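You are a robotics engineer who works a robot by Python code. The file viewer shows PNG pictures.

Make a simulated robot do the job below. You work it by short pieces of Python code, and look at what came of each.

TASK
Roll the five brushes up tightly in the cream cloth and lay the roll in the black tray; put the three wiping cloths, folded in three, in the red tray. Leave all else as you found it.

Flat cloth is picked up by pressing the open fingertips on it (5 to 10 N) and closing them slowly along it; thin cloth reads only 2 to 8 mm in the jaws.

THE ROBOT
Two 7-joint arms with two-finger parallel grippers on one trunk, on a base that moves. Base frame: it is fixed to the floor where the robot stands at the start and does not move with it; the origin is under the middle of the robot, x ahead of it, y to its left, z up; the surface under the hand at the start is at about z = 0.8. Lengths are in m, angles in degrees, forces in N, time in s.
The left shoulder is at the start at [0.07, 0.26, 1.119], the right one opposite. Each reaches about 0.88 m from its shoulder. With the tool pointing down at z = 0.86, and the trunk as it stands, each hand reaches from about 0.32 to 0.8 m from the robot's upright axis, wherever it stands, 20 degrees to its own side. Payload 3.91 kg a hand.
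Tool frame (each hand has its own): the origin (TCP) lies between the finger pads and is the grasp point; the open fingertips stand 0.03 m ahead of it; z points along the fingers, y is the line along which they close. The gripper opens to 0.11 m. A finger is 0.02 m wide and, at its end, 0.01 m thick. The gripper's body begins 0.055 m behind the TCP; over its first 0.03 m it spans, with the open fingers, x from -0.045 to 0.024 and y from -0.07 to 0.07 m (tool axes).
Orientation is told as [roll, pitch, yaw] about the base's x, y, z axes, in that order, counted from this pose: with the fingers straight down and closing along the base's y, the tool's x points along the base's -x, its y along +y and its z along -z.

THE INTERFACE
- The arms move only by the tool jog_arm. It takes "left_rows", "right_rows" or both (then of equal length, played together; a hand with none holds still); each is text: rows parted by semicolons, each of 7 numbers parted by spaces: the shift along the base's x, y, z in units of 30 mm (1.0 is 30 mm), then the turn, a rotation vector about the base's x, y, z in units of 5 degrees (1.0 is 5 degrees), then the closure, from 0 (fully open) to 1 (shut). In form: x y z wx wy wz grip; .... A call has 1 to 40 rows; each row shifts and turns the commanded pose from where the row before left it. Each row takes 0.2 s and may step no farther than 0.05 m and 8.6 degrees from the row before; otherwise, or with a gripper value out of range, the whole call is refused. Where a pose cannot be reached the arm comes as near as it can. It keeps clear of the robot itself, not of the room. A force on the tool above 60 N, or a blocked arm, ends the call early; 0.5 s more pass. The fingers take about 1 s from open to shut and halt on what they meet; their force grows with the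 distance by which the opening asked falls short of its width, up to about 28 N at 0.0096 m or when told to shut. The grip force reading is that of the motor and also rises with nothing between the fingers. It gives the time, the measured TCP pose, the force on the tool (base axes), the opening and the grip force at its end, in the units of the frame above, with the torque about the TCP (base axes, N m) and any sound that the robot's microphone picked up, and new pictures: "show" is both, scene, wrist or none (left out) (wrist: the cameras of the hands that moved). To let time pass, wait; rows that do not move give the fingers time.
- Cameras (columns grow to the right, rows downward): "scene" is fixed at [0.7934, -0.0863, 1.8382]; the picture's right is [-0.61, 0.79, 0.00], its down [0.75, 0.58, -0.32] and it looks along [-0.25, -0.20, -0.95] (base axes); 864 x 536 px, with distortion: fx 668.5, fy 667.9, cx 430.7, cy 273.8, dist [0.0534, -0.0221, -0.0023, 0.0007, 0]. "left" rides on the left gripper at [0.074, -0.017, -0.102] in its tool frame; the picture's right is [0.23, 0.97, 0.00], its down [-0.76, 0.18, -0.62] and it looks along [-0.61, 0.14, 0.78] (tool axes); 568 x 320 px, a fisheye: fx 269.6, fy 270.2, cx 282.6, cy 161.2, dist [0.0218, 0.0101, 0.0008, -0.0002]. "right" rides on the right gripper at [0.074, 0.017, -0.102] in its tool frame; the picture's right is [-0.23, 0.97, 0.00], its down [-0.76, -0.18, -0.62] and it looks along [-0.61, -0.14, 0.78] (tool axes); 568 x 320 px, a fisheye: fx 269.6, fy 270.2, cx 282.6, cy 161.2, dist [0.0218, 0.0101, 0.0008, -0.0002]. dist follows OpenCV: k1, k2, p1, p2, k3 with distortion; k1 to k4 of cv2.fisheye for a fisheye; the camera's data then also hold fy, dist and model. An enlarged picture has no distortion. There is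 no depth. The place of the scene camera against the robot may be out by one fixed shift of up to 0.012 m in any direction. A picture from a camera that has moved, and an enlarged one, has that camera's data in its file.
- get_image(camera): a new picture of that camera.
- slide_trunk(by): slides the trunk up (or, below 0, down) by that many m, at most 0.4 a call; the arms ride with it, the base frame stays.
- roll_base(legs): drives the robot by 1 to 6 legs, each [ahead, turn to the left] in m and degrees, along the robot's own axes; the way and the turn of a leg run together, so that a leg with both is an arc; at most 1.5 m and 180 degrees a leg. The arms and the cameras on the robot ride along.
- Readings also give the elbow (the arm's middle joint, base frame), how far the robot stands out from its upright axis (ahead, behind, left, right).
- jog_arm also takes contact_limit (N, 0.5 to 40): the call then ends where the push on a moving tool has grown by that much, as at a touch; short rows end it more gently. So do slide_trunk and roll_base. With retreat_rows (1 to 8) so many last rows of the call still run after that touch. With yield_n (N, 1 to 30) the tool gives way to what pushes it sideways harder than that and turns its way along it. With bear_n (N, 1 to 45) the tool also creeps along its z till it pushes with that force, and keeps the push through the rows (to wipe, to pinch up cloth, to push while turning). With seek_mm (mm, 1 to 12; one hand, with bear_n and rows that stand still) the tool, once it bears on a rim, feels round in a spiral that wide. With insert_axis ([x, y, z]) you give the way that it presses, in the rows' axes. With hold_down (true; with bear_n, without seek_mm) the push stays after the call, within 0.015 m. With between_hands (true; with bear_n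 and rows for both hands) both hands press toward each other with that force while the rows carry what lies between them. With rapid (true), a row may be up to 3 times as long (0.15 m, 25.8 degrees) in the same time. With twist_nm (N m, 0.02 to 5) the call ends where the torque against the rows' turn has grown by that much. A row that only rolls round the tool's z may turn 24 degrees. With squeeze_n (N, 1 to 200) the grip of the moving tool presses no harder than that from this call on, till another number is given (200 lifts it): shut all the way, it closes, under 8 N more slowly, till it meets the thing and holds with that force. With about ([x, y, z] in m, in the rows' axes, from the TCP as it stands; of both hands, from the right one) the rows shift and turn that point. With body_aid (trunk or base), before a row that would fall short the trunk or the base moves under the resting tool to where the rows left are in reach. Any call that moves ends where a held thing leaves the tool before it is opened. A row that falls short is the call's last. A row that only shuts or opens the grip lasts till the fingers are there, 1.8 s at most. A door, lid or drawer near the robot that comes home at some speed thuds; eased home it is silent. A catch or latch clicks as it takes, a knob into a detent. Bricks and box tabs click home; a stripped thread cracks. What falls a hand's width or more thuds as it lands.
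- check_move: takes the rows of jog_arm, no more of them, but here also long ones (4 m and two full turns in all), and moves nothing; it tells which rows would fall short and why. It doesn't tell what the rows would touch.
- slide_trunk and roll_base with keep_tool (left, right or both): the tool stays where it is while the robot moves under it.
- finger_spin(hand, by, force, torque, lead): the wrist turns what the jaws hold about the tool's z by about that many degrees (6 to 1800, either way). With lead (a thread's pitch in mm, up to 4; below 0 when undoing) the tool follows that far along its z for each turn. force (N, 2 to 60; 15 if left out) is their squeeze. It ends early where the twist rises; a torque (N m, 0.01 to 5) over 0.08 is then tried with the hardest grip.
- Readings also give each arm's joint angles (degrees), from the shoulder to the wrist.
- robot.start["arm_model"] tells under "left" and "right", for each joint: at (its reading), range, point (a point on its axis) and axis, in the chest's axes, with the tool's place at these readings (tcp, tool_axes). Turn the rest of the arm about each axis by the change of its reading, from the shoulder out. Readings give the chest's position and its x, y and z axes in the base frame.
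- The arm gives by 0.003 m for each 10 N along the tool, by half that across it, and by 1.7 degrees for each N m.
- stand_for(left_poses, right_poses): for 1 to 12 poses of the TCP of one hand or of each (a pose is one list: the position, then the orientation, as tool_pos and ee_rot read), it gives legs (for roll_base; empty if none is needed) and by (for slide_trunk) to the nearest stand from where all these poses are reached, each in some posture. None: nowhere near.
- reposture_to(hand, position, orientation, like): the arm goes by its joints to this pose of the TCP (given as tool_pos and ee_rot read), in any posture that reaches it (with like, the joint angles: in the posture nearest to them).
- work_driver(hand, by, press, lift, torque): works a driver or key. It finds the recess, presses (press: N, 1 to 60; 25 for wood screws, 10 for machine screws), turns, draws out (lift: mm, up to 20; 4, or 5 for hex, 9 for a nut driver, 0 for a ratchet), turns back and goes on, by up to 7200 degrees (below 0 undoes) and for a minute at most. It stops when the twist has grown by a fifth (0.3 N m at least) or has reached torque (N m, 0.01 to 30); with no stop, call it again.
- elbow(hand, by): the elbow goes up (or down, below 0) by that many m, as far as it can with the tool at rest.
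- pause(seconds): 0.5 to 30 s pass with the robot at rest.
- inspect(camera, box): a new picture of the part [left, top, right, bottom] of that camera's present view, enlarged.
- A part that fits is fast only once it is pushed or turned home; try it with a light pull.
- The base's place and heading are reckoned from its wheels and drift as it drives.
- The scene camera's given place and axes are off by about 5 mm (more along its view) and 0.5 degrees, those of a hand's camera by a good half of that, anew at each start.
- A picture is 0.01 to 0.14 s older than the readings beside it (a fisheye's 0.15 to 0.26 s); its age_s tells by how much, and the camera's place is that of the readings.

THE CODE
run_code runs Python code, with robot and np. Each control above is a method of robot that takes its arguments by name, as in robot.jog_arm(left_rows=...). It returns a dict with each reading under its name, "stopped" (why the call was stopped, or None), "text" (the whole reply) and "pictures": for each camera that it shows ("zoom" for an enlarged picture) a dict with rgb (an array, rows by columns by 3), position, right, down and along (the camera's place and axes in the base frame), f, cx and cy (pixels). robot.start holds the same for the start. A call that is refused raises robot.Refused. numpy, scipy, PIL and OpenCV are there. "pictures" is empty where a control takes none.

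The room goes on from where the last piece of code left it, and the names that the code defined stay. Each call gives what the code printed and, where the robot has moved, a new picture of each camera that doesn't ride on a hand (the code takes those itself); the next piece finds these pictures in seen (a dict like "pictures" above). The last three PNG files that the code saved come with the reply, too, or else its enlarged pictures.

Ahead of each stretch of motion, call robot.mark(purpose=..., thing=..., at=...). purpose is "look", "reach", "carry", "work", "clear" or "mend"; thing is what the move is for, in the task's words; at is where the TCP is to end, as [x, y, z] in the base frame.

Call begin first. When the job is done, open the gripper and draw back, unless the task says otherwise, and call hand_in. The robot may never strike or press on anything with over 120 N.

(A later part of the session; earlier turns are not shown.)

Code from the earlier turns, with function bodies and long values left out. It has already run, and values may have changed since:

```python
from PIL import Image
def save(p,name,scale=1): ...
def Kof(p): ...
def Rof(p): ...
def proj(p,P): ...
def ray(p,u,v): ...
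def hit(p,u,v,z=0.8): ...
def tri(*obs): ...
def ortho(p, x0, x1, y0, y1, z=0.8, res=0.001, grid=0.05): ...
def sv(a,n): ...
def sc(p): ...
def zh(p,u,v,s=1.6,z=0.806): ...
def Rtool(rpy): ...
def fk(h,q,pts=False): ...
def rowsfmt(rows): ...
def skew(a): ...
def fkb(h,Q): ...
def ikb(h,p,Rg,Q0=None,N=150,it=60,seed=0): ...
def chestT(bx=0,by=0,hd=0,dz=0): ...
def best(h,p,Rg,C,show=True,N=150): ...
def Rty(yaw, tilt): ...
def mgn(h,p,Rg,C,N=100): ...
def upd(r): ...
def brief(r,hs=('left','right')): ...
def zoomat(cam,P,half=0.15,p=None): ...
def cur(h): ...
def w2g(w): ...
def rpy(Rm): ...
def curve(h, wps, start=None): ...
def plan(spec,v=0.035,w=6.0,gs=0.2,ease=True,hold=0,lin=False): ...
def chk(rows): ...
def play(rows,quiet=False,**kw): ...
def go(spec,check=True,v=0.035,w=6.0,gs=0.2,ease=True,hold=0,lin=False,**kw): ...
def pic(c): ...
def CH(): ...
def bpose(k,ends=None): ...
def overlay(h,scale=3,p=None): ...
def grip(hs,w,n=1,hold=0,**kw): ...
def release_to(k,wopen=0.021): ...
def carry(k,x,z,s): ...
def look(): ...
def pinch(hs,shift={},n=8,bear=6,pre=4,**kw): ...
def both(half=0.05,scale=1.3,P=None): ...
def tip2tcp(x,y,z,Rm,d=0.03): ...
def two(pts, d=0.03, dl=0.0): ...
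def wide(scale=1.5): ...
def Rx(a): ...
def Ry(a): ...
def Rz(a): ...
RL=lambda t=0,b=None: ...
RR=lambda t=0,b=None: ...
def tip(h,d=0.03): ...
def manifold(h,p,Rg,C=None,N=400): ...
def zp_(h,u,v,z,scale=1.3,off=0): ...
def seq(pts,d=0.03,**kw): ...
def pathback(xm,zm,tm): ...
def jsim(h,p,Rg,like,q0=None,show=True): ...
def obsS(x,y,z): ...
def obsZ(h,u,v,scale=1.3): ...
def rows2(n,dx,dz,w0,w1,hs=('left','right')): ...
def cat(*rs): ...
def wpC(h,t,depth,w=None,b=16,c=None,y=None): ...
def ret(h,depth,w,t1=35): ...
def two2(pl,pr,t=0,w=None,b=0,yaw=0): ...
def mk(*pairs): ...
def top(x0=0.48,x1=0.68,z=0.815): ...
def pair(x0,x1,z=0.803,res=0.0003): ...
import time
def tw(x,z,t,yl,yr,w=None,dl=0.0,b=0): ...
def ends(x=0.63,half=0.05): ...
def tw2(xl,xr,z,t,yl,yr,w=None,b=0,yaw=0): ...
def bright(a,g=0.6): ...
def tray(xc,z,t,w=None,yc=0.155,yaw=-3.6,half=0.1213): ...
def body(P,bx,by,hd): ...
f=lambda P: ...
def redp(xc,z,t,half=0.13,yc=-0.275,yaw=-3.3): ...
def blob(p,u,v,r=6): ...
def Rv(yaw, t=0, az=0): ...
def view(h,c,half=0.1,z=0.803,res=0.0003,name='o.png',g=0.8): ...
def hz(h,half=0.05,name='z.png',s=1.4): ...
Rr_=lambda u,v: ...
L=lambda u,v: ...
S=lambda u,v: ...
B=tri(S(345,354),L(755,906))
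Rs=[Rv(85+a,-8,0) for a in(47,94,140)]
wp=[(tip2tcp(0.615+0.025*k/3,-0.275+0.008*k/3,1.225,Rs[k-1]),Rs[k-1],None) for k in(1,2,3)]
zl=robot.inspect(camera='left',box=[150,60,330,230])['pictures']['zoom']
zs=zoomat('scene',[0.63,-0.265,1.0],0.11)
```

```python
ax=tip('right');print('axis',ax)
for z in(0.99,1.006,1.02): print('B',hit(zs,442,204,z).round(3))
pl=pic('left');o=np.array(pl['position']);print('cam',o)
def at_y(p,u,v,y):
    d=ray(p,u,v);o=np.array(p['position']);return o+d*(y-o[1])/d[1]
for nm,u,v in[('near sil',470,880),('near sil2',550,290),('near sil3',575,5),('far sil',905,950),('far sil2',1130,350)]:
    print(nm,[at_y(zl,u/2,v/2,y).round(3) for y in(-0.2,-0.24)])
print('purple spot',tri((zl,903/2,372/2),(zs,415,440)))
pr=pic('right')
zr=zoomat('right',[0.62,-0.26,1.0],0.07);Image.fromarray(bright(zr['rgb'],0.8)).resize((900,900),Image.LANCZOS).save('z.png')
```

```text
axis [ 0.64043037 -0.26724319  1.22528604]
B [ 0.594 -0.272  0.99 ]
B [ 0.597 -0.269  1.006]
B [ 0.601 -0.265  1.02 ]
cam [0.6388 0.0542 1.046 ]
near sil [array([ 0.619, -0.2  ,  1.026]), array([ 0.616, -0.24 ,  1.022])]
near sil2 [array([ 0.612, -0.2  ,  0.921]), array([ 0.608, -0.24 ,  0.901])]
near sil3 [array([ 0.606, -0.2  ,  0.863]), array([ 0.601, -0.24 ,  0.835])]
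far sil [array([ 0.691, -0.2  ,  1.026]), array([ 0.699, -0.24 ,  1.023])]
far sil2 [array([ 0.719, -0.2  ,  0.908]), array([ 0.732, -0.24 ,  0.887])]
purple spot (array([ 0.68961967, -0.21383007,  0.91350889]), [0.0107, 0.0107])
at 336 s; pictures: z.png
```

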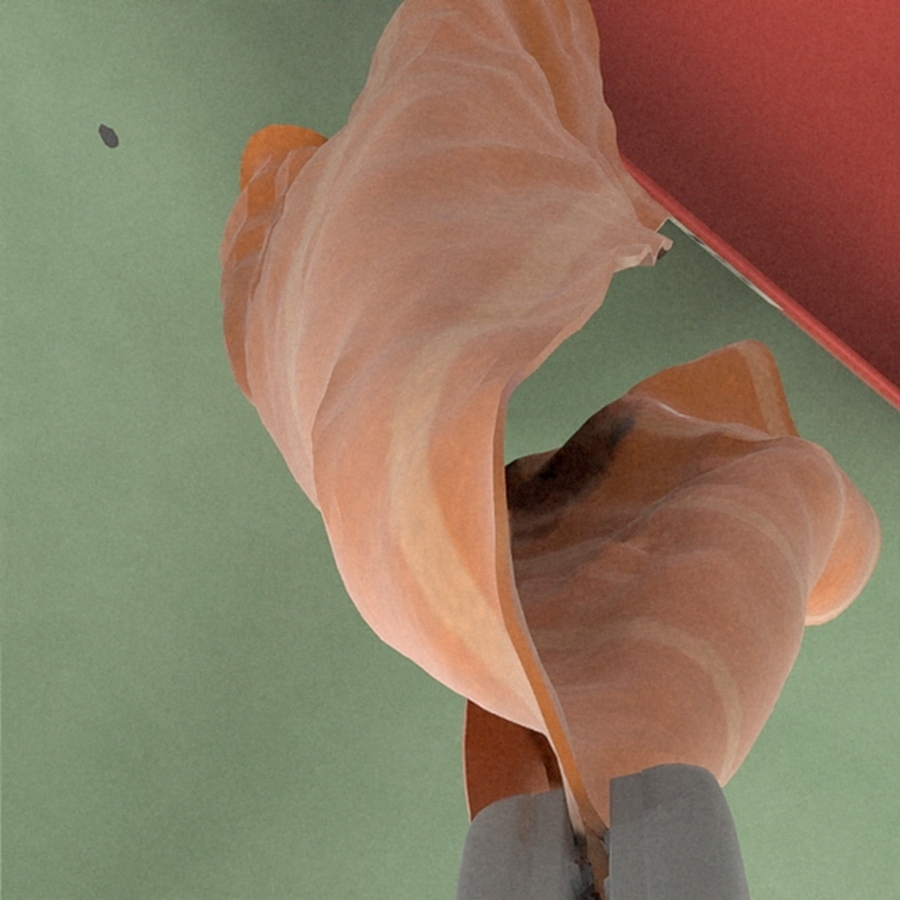

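```python
Rg=Rz(15)@Ry(22)@Rx(-75)@Rtool([0,0,-90]);print(Rg.round(2))
Bp=np.array([0.595,-0.269,1.012]);a=Rg[:,2]
print(best('left',Bp-a*0.01,Rg,CH(),N=100),best('left',Bp-a*0.09,Rg,CH(),N=100))
Rm=Rz(8)@Ry(11)@Rx(-58)@Rtool([0,0,-90])
spec={'left':[(tip2tcp(0.60,-0.145,1.015,Rm),Rm,0.04),(Bp-a*0.085,Rg,0.034)]}
print(chk(plan({'left':spec['left']+[(Bp-a*0.01,Rg,0.034)]})))
```

```text
[[-0.42  0.9   0.16]
 [ 0.16  0.24 -0.96]
 [-0.9  -0.37 -0.24]]
(23, [82, 11, -118, 121, 24, -46, 95], [0.73, 0.16, 1.15]) (9, [58, 26, -87, 135, -2, -49, 86], [0.69, 0.27, 1.03])
every row is in reach
at 336 s; pictures: scene
```

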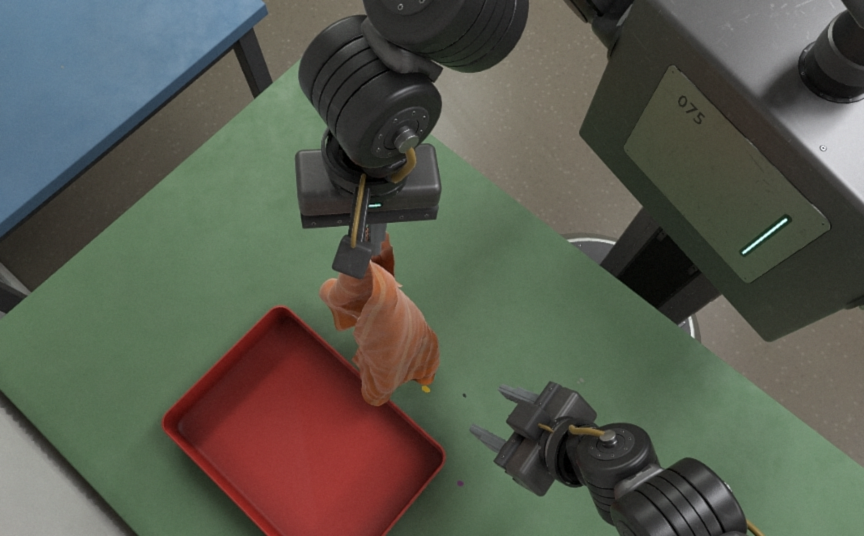

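```python
r=go(spec,v=0.025,w=6)
zs=zoomat('scene',[0.61,-0.24,1.0],0.09);Image.fromarray(bright(zs['rgb'],0.8)).save('zs.png')
zl=zoomat('left',Bp,0.045);Image.fromarray(bright(zl['rgb'],0.7)).resize((1136,1136),Image.LANCZOS).save('z.png')
print(proj(zl,[Bp])*2, proj(zs,[Bp]))
```

```text
t=338.8 stopped=None
 left p=[0.5812, -0.1881, 1.0325] rot=[-57.0, -63.8, -20.9] F=[-0.6, -0.3, 0.5] w=0.0357 gf=0.1 q=[53, 24, -79, 134, -10, -49, 86]
[[512.68540499 543.3659358 ]] [[374.86298007 189.59589059]]
at 339 s; pictures: scene, zs.png, z.png
```

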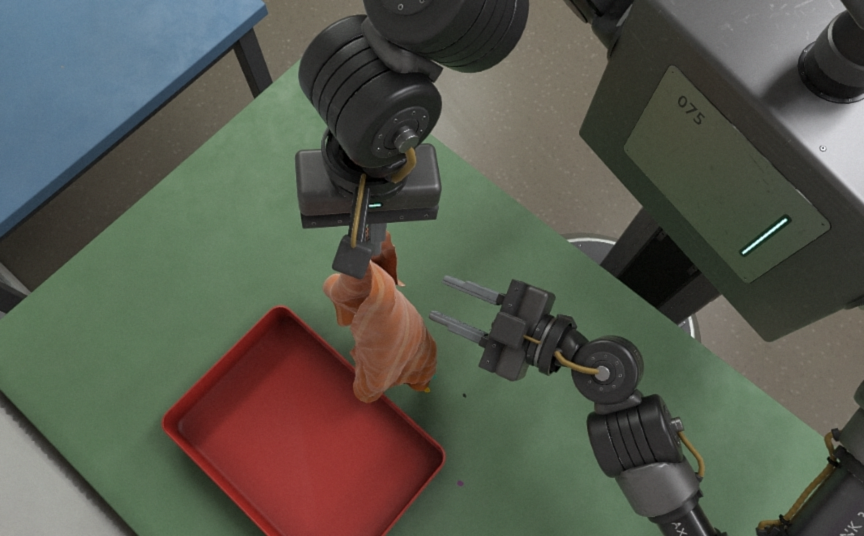

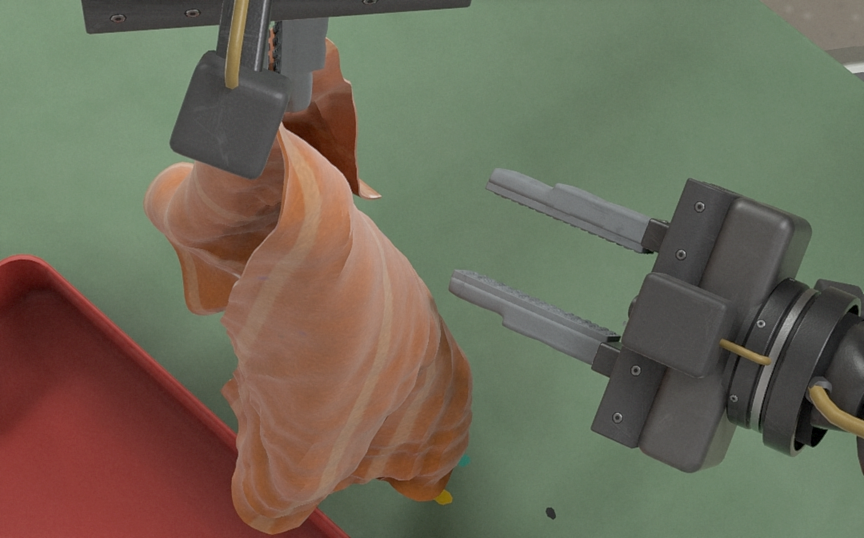

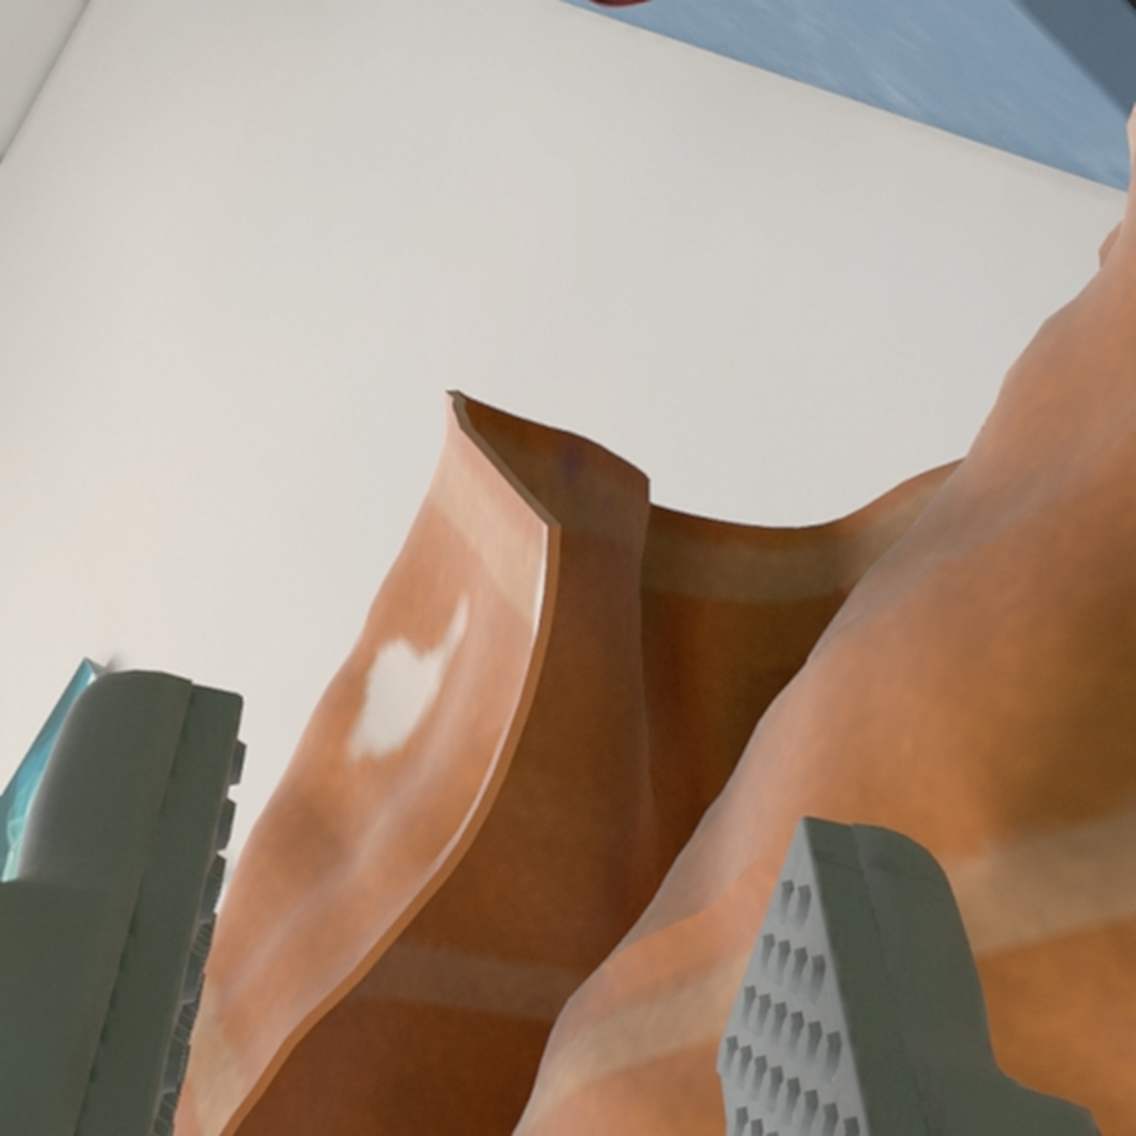

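```python
B,res=tri((zl,553/2,523/2),(zs,381,196));print(B,res)
p,Rm=cur('left');print('tool frame',Rm.T@(B-p))
for u,v in[(455,392),(480,810)]:
    d=Rm.T@ray(zl,u/2,v/2);o=Rm.T@(np.array(zl['position'])-p)
    print([ (o+d*(zz-o[2])/d[2]).round(3) for zz in(0.085,0.10,0.12)])
```

```text
[ 0.59523432 -0.26551083  1.00858777] [0.0004, 0.0004]
tool frame [0.00347454 0.00284071 0.08210391]
[array([ 0.011, -0.007,  0.085]), array([ 0.006, -0.006,  0.1  ]), array([-0.   , -0.005,  0.12 ])]
[array([-0.026,  0.003,  0.085]), array([-0.034,  0.005,  0.1  ]), array([-0.044,  0.007,  0.12 ])]
at 339 s; pictures: none, as the robot has not moved
```

```python
p,Rm=cur('left');tgt=p+Rm@np.array([-0.0075,0.000,0.073])
robot.mark(purpose='reach',thing='orange wiping cloth, second corner',at=tgt.round(3).tolist())
r=go({'left':[(tgt,Rg,0.028)]},v=0.016,quiet=True)
r=grip('left',0.0,squeeze_n=200)
zs=zoomat('scene',[0.61,-0.24,1.0],0.09);Image.fromarray(bright(zs['rgb'],0.8)).save('zs.png');hz('left')
```

```text
t=341.4 stopped=None
 left p=[0.5962, -0.2588, 1.0218] rot=[-58.0, -63.4, -19.9] F=[-0.7, -0.2, 0.2] w=0.0019 gf=27.9 q=[54, 15, -79, 121, -10, -45, 85]
at 342 s; pictures: scene, zs.png, z.png
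```

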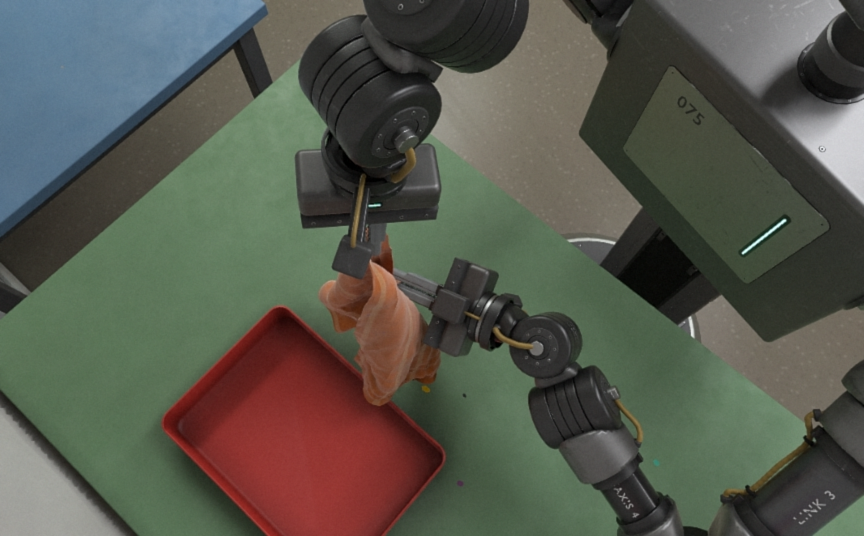

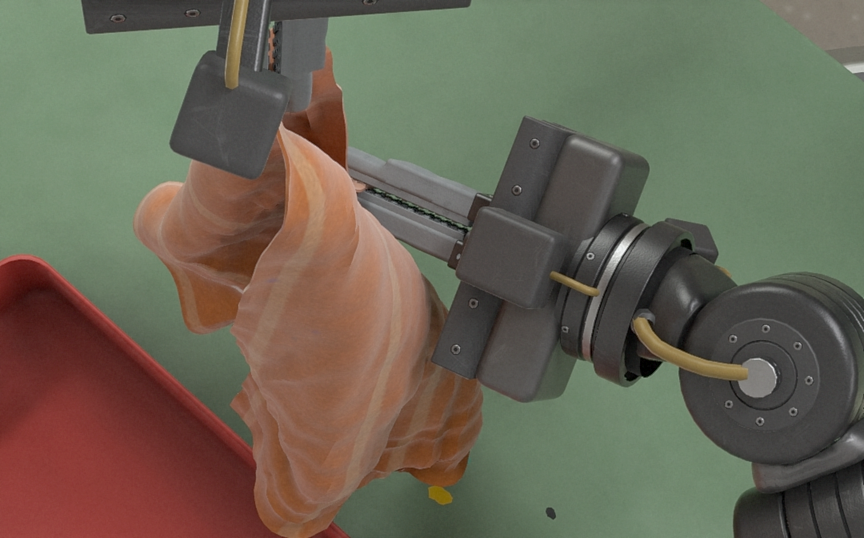

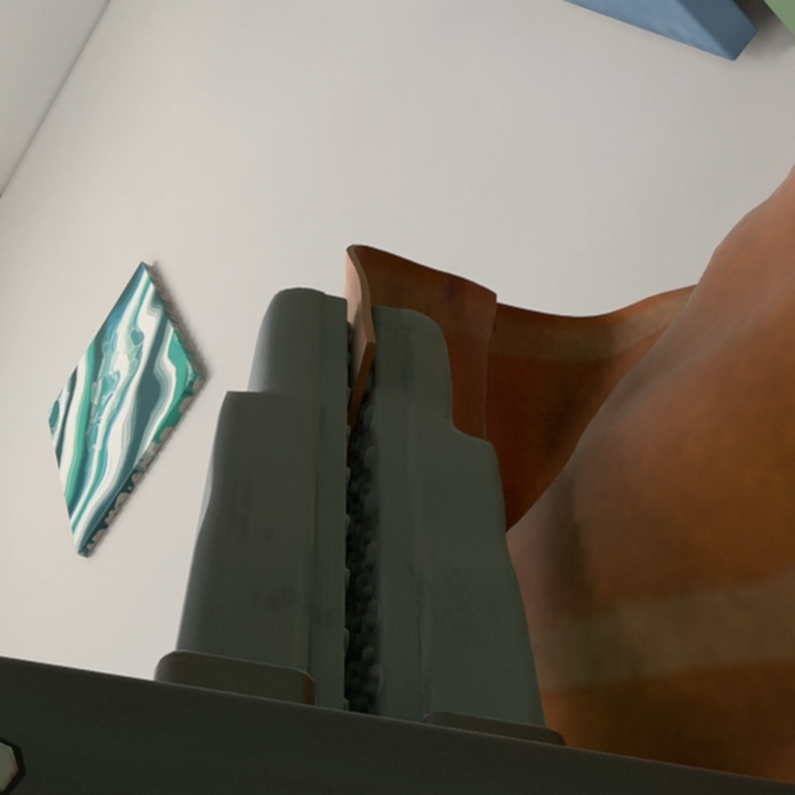

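```python
robot.mark(purpose='work',thing='orange wiping cloth, spread between both hands',at=[0.73,-0.17,1.17])
def lean(yaw,t,b): return Ry(t)@Rx(b)@Rtool([0,0,yaw])
Ls=[((0.60,-0.225,1.03),Rz(8)@Ry(12)@Rx(-58)@Rtool([0,0,-90])),((0.66,-0.175,1.08),lean(-90,-2,-32)),((0.73,-0.17,1.14),Rz(-3.3)@lean(-90,-12,-8))]
Rs=[((0.655,-0.30,1.21),lean(180,-9,4)),((0.69,-0.345,1.18),lean(135,-10,10)),((0.718,-0.375,1.14),Rz(-3.3)@lean(90,-12,18))]
spec={'left':[(tip2tcp(*p,R),R,None) for p,R in Ls],'right':[(tip2tcp(*p,R),R,None) for p,R in Rs]}
r=go(spec,v=0.025,w=7.5)
print(tip('left'),tip('right'));wide(1.5)
zs=zoomat('scene',[0.72,-0.27,1.02],0.14);Image.fromarray(bright(zs['rgb'],0.8)).save('zs.png')
```

```text
t=346.3 stopped=None
 left p=[0.7232, -0.1654, 1.1692] rot=[12.2, -7.8, -94.7] F=[0.1, -0.1, -0.3] w=0.0019 gf=27.8 q=[128, 1, -105, 91, -70, 24, 106]
 right p=[0.7115, -0.3847, 1.1683] rot=[-13.0, -17.5, 90.9] F=[0.1, 0.0, -0.2] w=0.0025 gf=27.8 q=[125, 35, -112, 91, -64, 33, 47]
[ 0.72919235 -0.1698856   1.14014882] [ 0.71810963 -0.37580512  1.1404218 ]
at 347 s; pictures: scene, wide.png, zs.png
```

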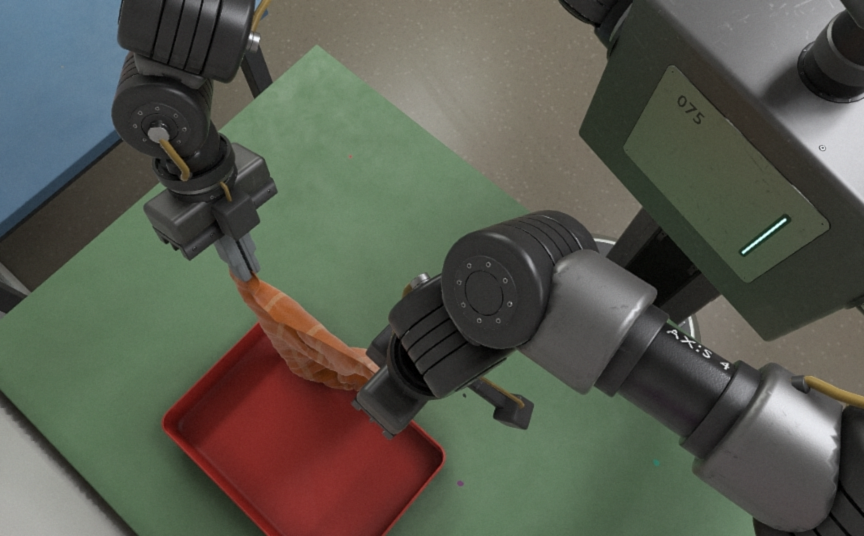

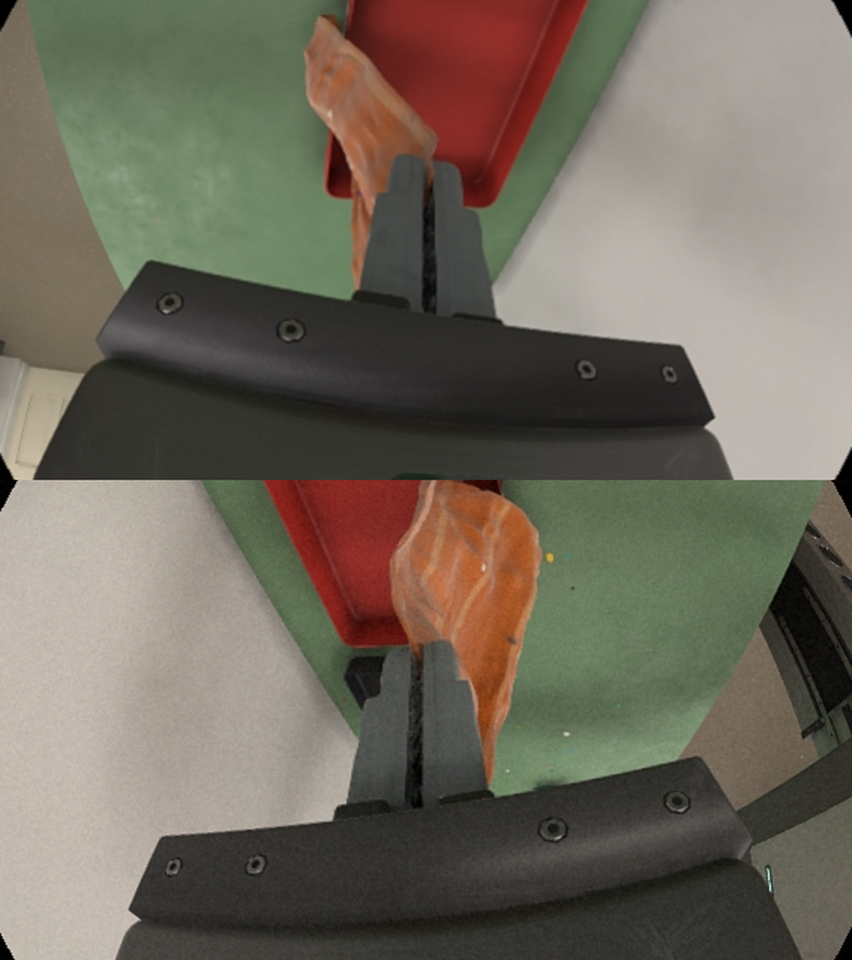

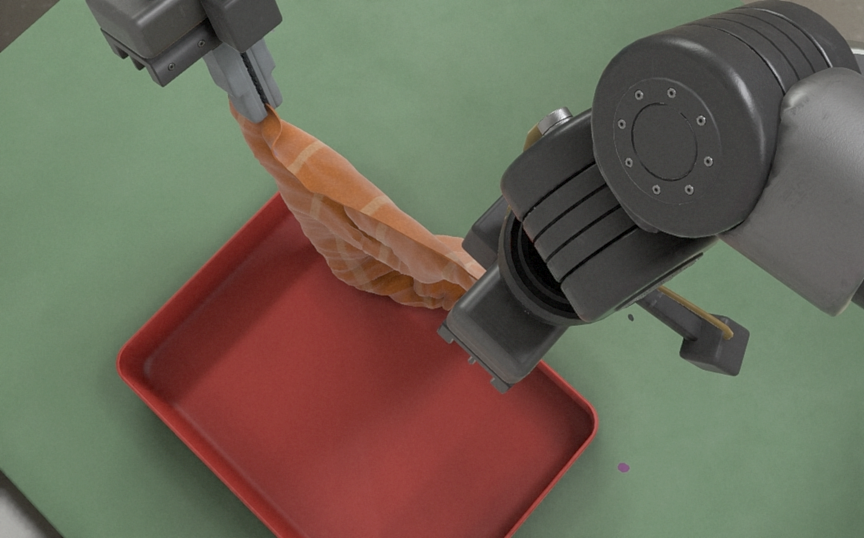

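```python
u=Rz(-3.3)@np.array([0,1,0.])
n=8
rows={'left':[[*(u*0.004/0.03),0,0,0,1]]*n,'right':[[*(-u*0.004/0.03),0,0,0,1]]*n}
r=play(rows,contact_limit=2.0)
print(tip('left'),tip('right'),np.linalg.norm(tip('left')-tip('right')));wide(1.5)
zs=zoomat('scene',[0.72,-0.27,1.02],0.14);Image.fromarray(bright(zs['rgb'],0.8)).save('zs.png')
```

```text
t=348.4 stopped=stopped in row 4 (left hand): the force on the tool changed by as much as was asked; the commanded pose now lies on the row's line, as far along as the tool got
 left p=[0.7239, -0.1593, 1.1681] rot=[12.1, -7.8, -94.6] F=[-0.3, -1.5, 0.0] w=0.0019 gf=28.6 q=[128, 2, -105, 92, -70, 23, 106]
 right p=[0.7116, -0.3913, 1.1678] rot=[-13.0, -17.5, 91.0] F=[0.2, 1.5, 0.0] w=0.0025 gf=28.3 q=[125, 36, -113, 91, -65, 34, 46]
[ 0.72984903 -0.16377252  1.1390379 ] [ 0.7181941 -0.3823936  1.1399218] 0.21893330667782165
at 349 s; pictures: scene, wide.png, zs.png
```

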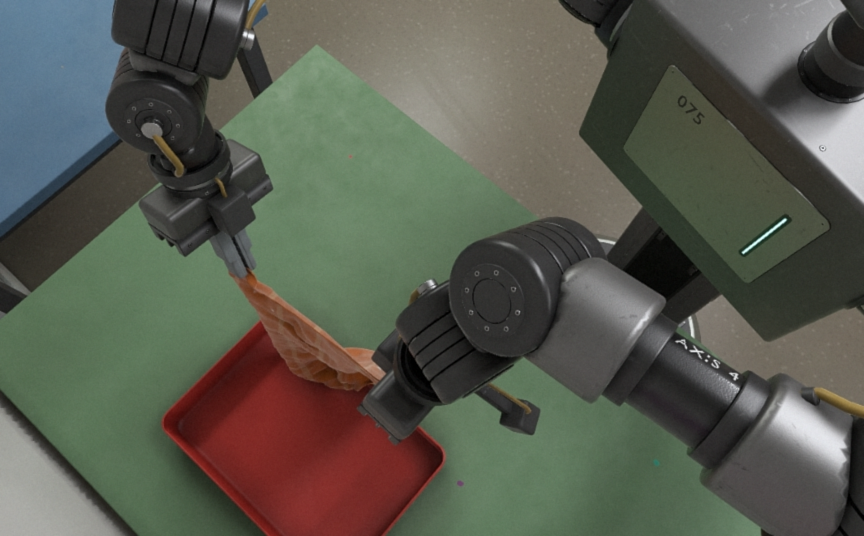

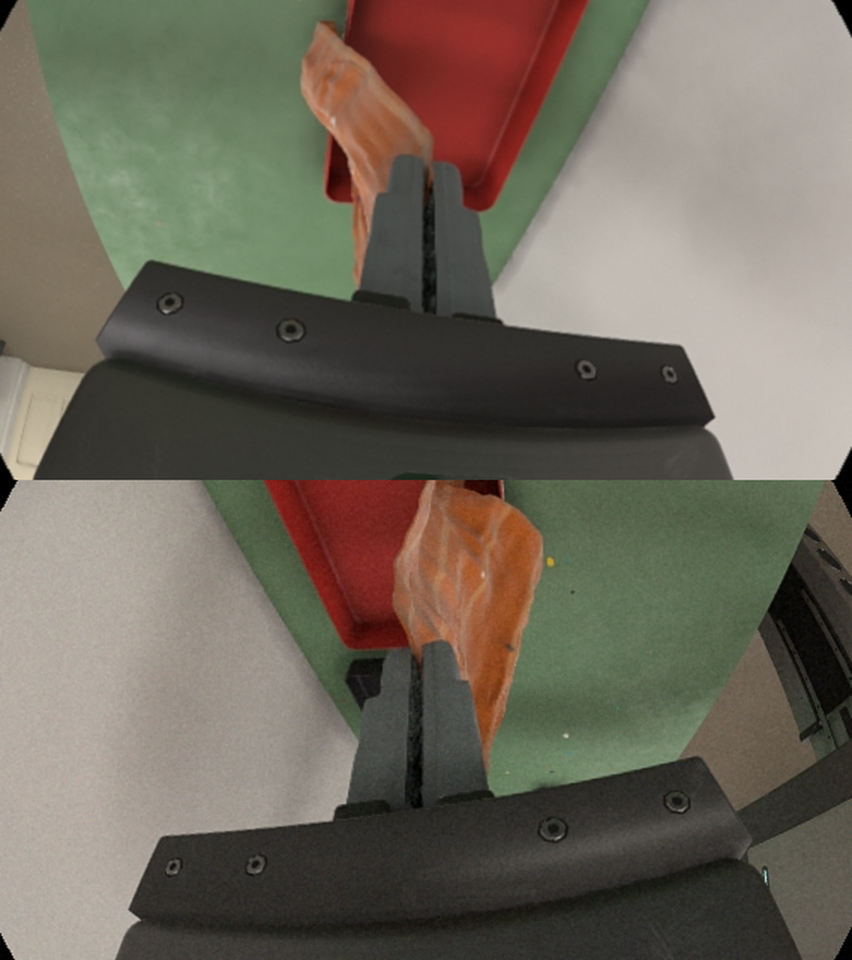

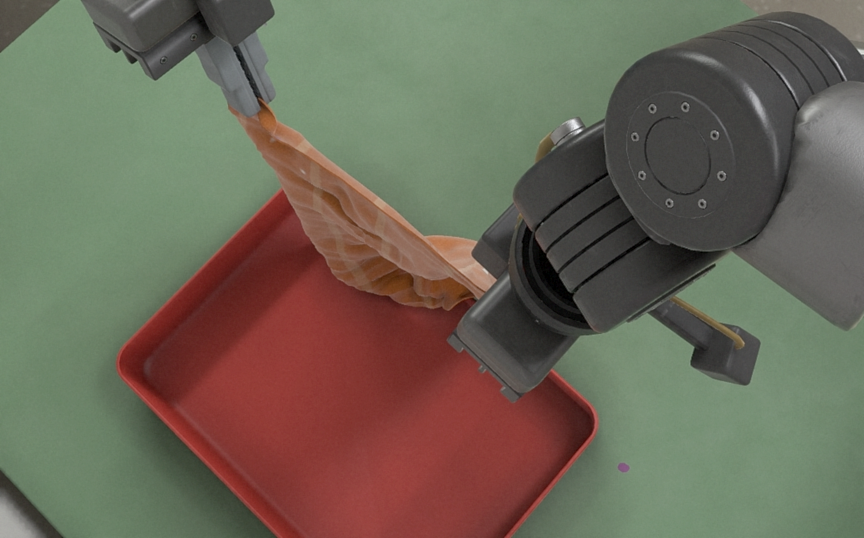

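```python
zl=robot.inspect(camera='left',box=[170,0,320,130])['pictures']['zoom'];zr=robot.inspect(camera='right',box=[240,0,390,130])['pictures']['zoom']
Image.fromarray(np.hstack([bright(zl['rgb'],0.8),bright(zr['rgb'],0.8)])).resize((1704,852),Image.LANCZOS).save('z.png')
zs=zoomat('scene',[0.715,-0.29,0.95],0.09);Image.fromarray(bright(zs['rgb'],0.8)).save('zs.png')
```

```text
at 349 s; pictures: z.png, zs.png
```

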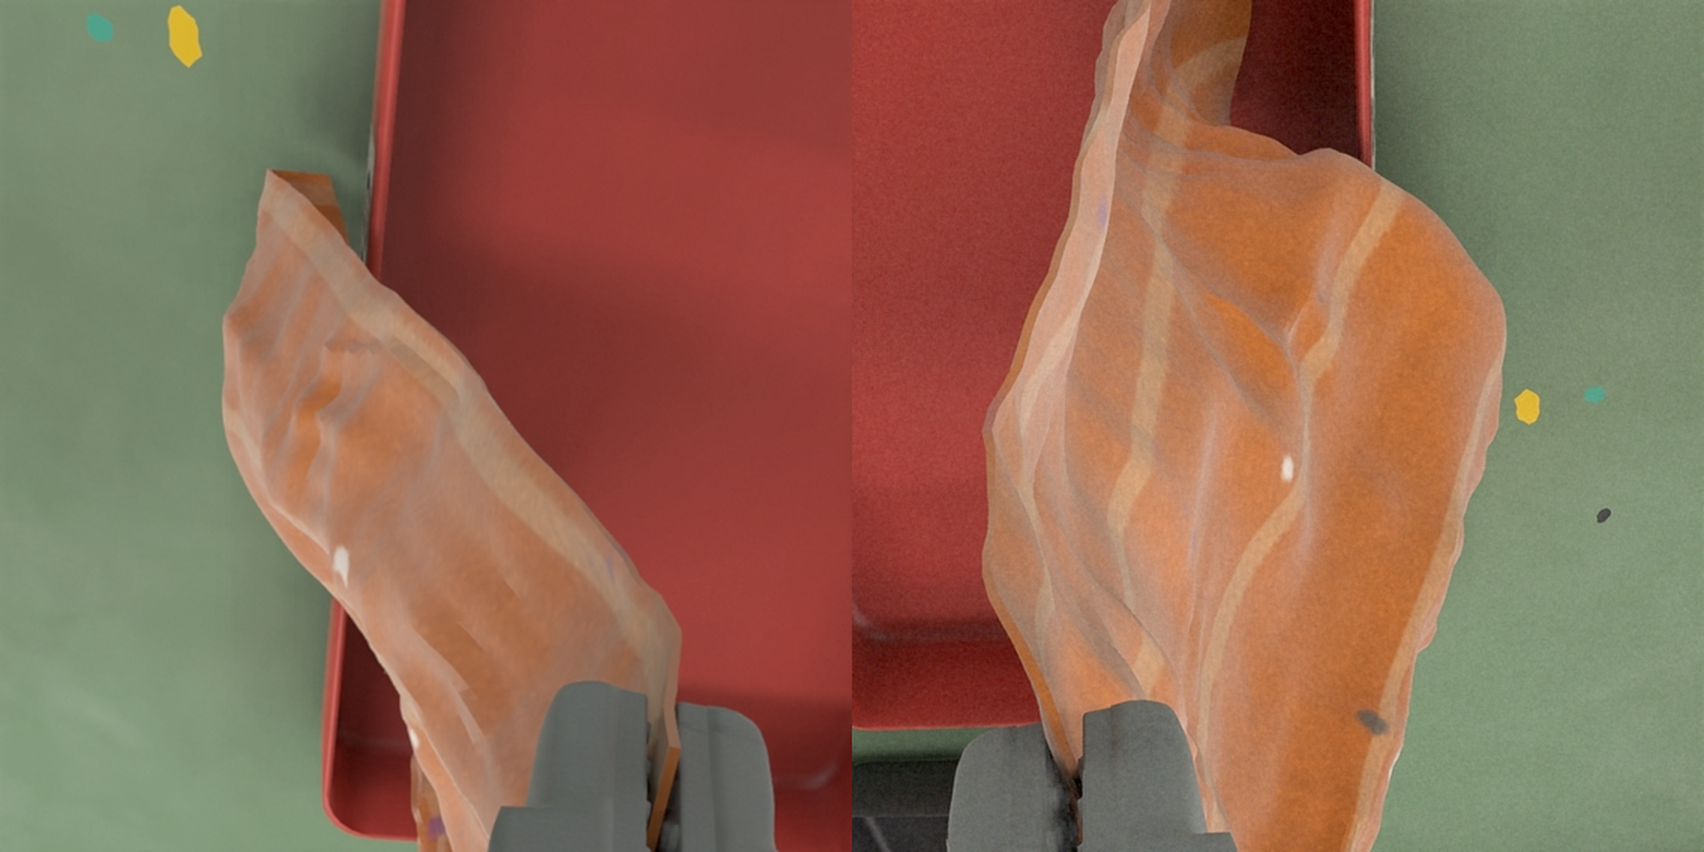

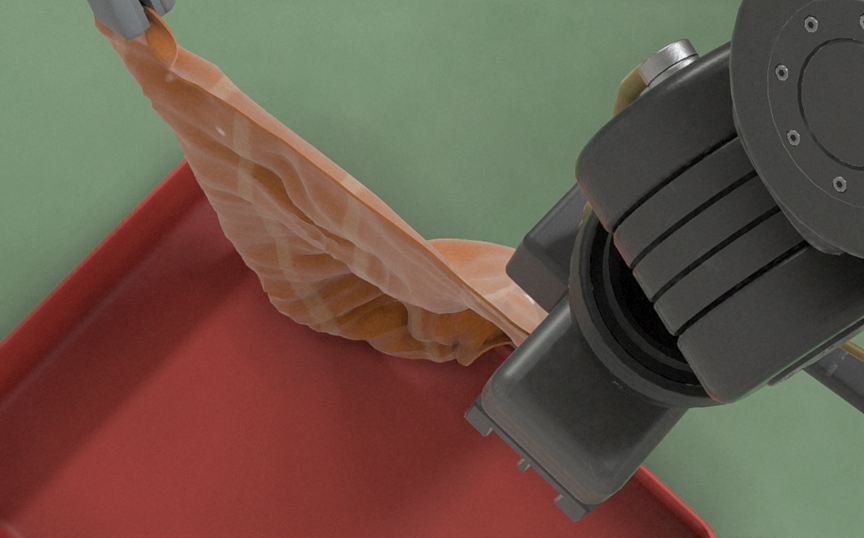

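```python
HALF=0.1095;BL,BR=8,18
def red(xc,z,t,w=None,yc=-0.275,yaw=-3.3,half=None,dzl=0.0):
    half=HALF if half is None else half
    u=Rz(yaw)@np.array([0,half,0]);c=np.array([xc,yc,z])
    Rl=Rz(yaw)@lean(-90,t,-BL);Rr=Rz(yaw)@lean(90,t,BR)
    return (tip2tcp(*(c+u+[0,0,dzl]),Rl),Rl,w),(tip2tcp(*(c-u),Rr),Rr,w)
robot.mark(purpose='carry',thing='orange wiping cloth, to the red tray',at=[0.78,-0.165,1.19])
r=go(mk(red(0.735,1.18,-14),red(0.785,1.175,-17)),v=0.02,w=4)
time.sleep(1.5)
def look3(c=(0.80,-0.275,0.95),half=0.13):
    global zs,zl,zr
    zs=zoomat('scene',c,half);Image.fromarray(bright(zs['rgb'],0.8)).save('zs.png')
    zl=robot.inspect(camera='left',box=[170,0,340,150])['pictures']['zoom'];zr=robot.inspect(camera='right',box=[220,0,390,150])['pictures']['zoom']
    Image.fromarray(np.hstack([bright(zl['rgb'],0.8),bright(zr['rgb'],0.8)])).save('z.png')
look3()
```

```text
t=350.9 stopped=None
 left p=[0.7824, -0.1607, 1.2036] rot=[17.3, -7.7, -95.8] F=[-0.2, -1.7, -0.3] w=0.0019 gf=28.6 q=[132, 0, -113, 81, -67, 27, 96]
 right p=[0.7696, -0.3927, 1.2019] rot=[-17.5, -17.2, 92.0] F=[0.1, 1.6, 0.3] w=0.0025 gf=28.2 q=[125, 28, -114, 75, -65, 37, 39]
at 353 s; pictures: scene, zs.png, z.png
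```

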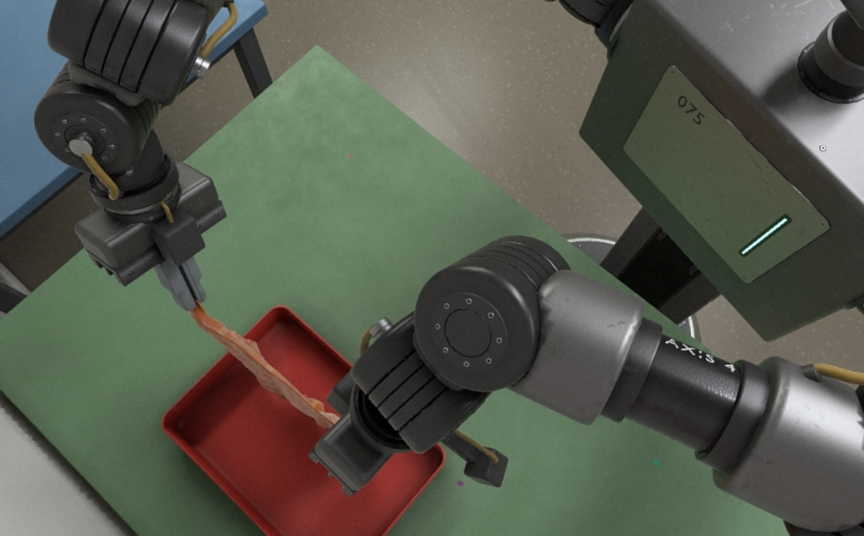

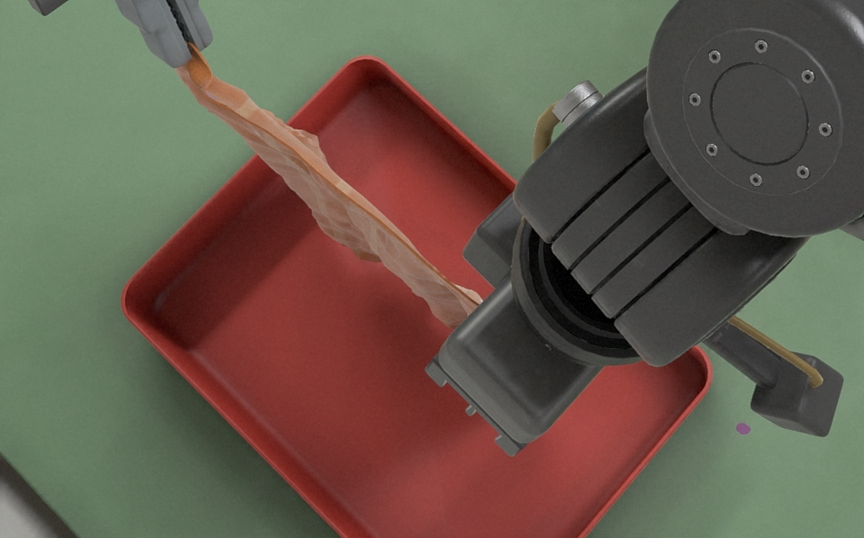

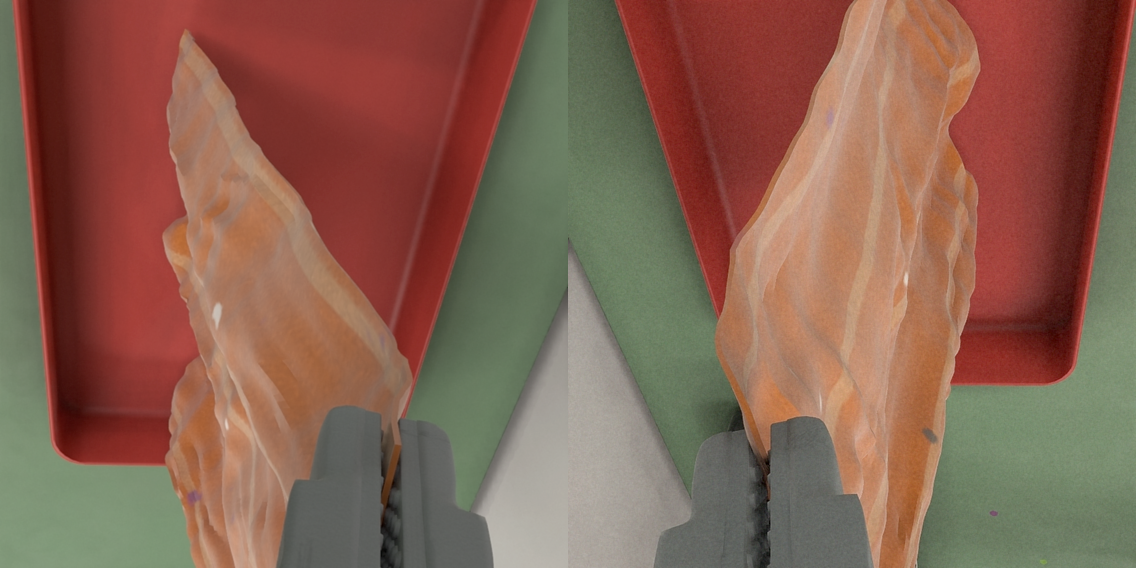

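```python
robot.mark(purpose='work',thing='orange wiping cloth, fold in three in the red tray',at=[0.91,-0.165,1.04])
P=[red(0.812,1.135,-20),red(0.835,1.10,-22),red(0.88,1.055,-26),red(0.925,1.010,-29)]
r=go(mk(*P),v=0.014,w=4,lin=True)
look3((0.85,-0.275,0.9))
```

```text
t=356.7 stopped=None
 left p=[0.9179, -0.1609, 1.0358] rot=[29.1, -6.9, -97.4] F=[-0.3, -1.6, 0.1] w=0.0019 gf=28.0 q=[112, -2, -127, 68, -52, 5, 87]
 right p=[0.9048, -0.3929, 1.035] rot=[-30.2, -15.9, 95.5] F=[0.0, 1.5, -0.1] w=0.0025 gf=28.2 q=[102, 18, -116, 53, -42, 26, 32]
at 357 s; pictures: scene, zs.png, z.png
```

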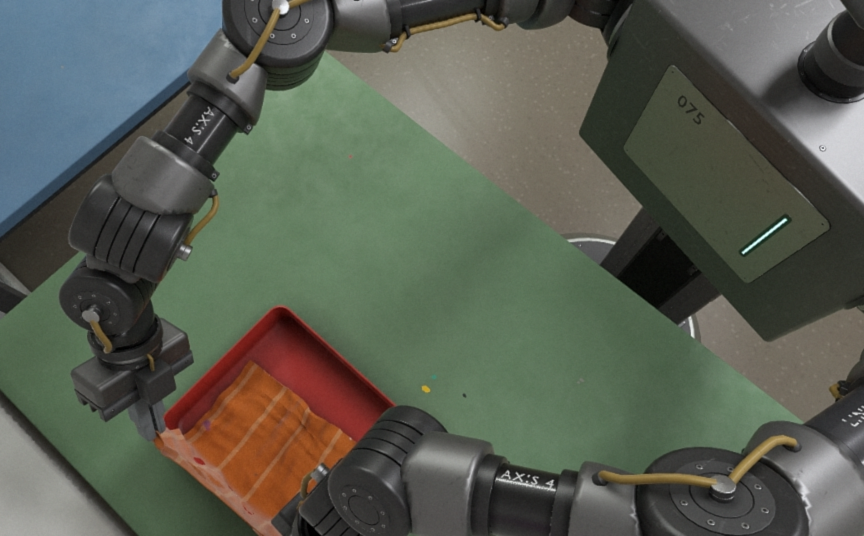

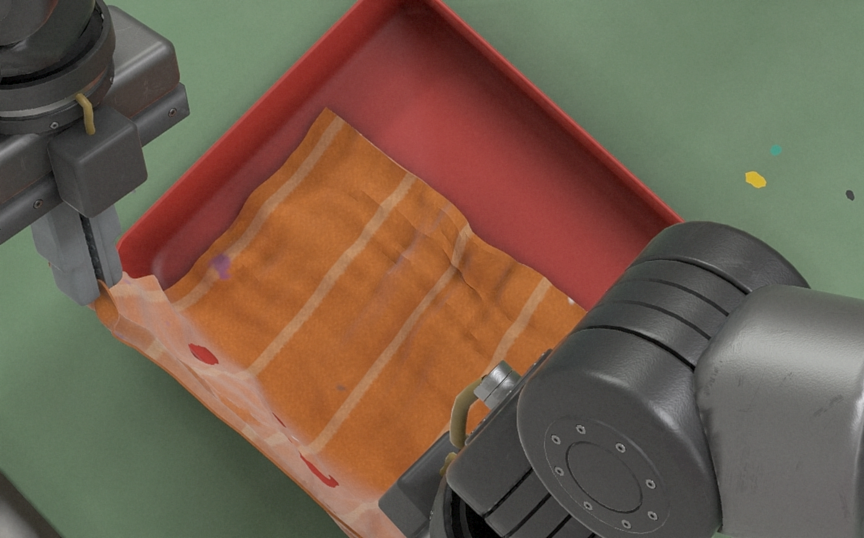

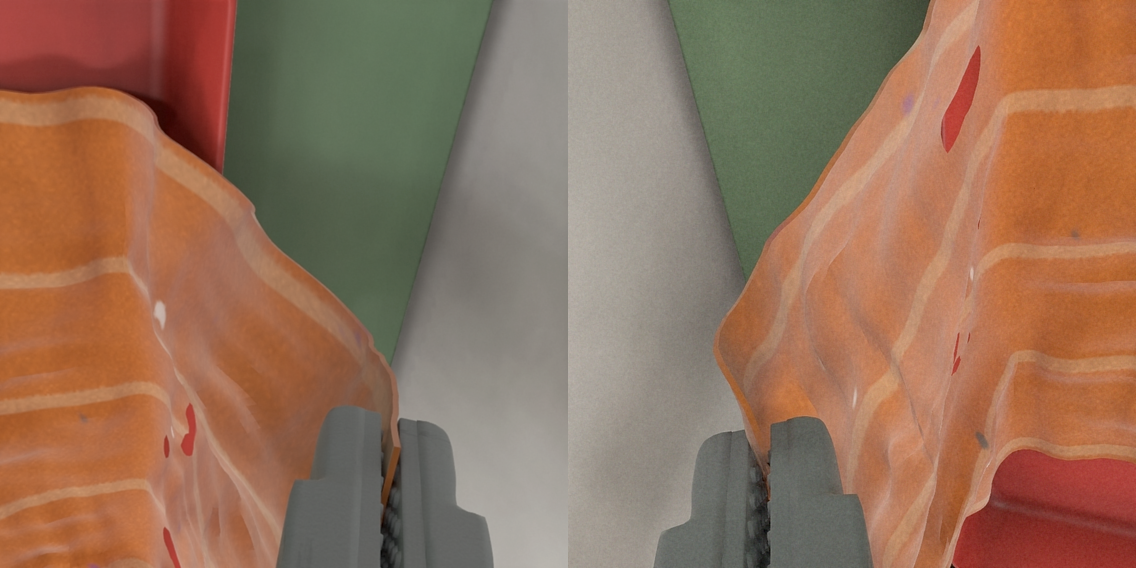

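```python
sv(bright(ortho(zs,0.70,0.98,-0.47,-0.09,z=0.806,res=0.0004,grid=0.02),0.85),'os.png')
pl=pic('left');pr=pic('right')
sv(np.vstack([bright(ortho(pl,0.76,0.98,-0.47,-0.09,z=0.806,res=0.0005,grid=0.02),0.8),bright(ortho(pr,0.76,0.98,-0.47,-0.09,z=0.806,res=0.0005,grid=0.02),0.8)]),'o.png')
print('rim patch',tri((zs,204,354),(zr,962-568,100)))
```

```text
rim patch (array([ 0.93748312, -0.36694708,  0.84961519]), [0.0049, 0.0049])
at 357 s; pictures: os.png, o.png
```

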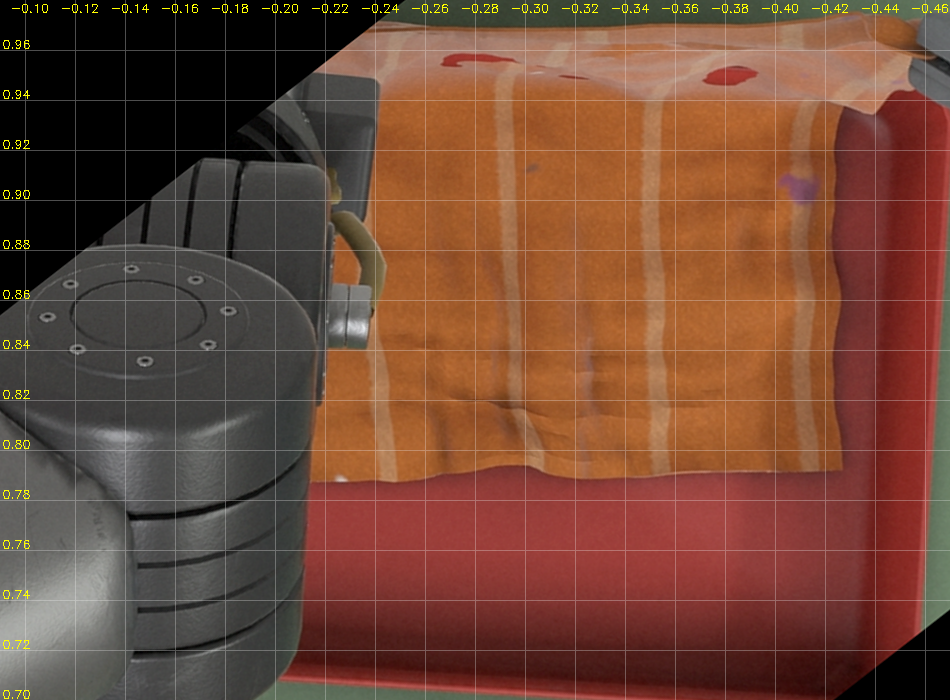

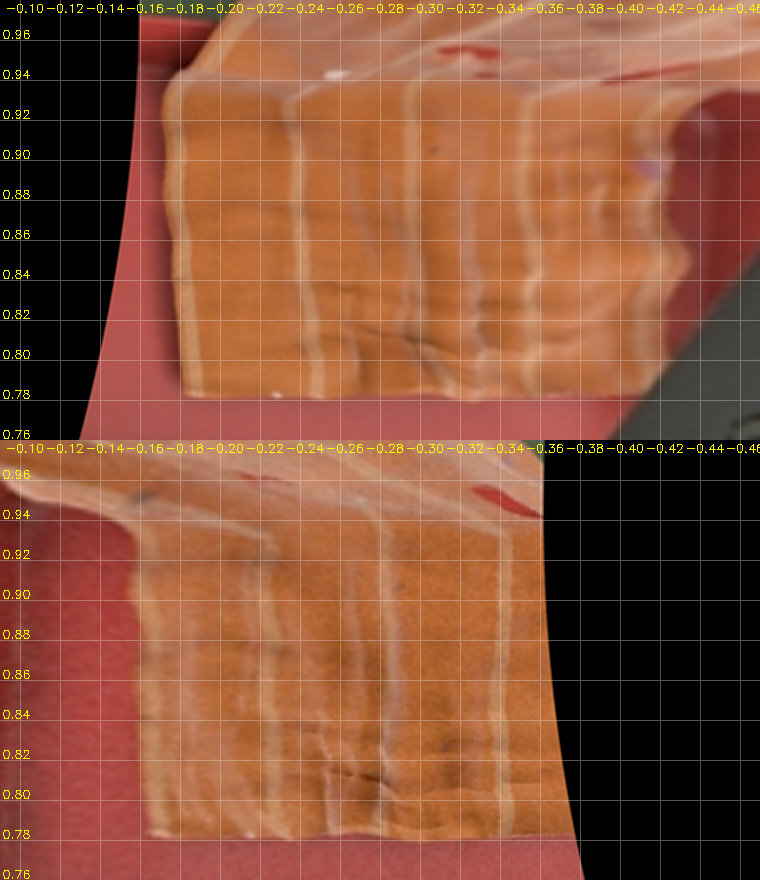

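```python
P=[red(0.903,1.042,-27,yc=-0.28),red(0.845,0.985,-20,yc=-0.285),red(0.783,0.922,-12,yc=-0.29)]
r=go(mk(*P),v=0.014,w=4,lin=True)
def see(x0=0.70,x1=0.98,z=0.815):
    global zs
    zs=zoomat('scene',[0.83,-0.28,0.84],0.14)
    sv(bright(ortho(zs,x0,x1,-0.47,-0.09,z=z,res=0.0004,grid=0.02),0.85),'os.png');wide(1.5)
see()
```

```text
t=360.6 stopped=None
 left p=[0.7829, -0.1762, 0.9512] rot=[12.5, -7.8, -94.9] F=[-0.1, -1.7, 0.2] w=0.0019 gf=27.6 q=[106, -3, -121, 83, -54, 6, 101]
 right p=[0.7699, -0.4086, 0.9498] rot=[-13.0, -17.5, 90.8] F=[-0.1, 2.1, 0.2] w=0.0025 gf=28.2 q=[100, 31, -117, 78, -49, 21, 37]
at 361 s; pictures: scene, os.png, wide.png
```

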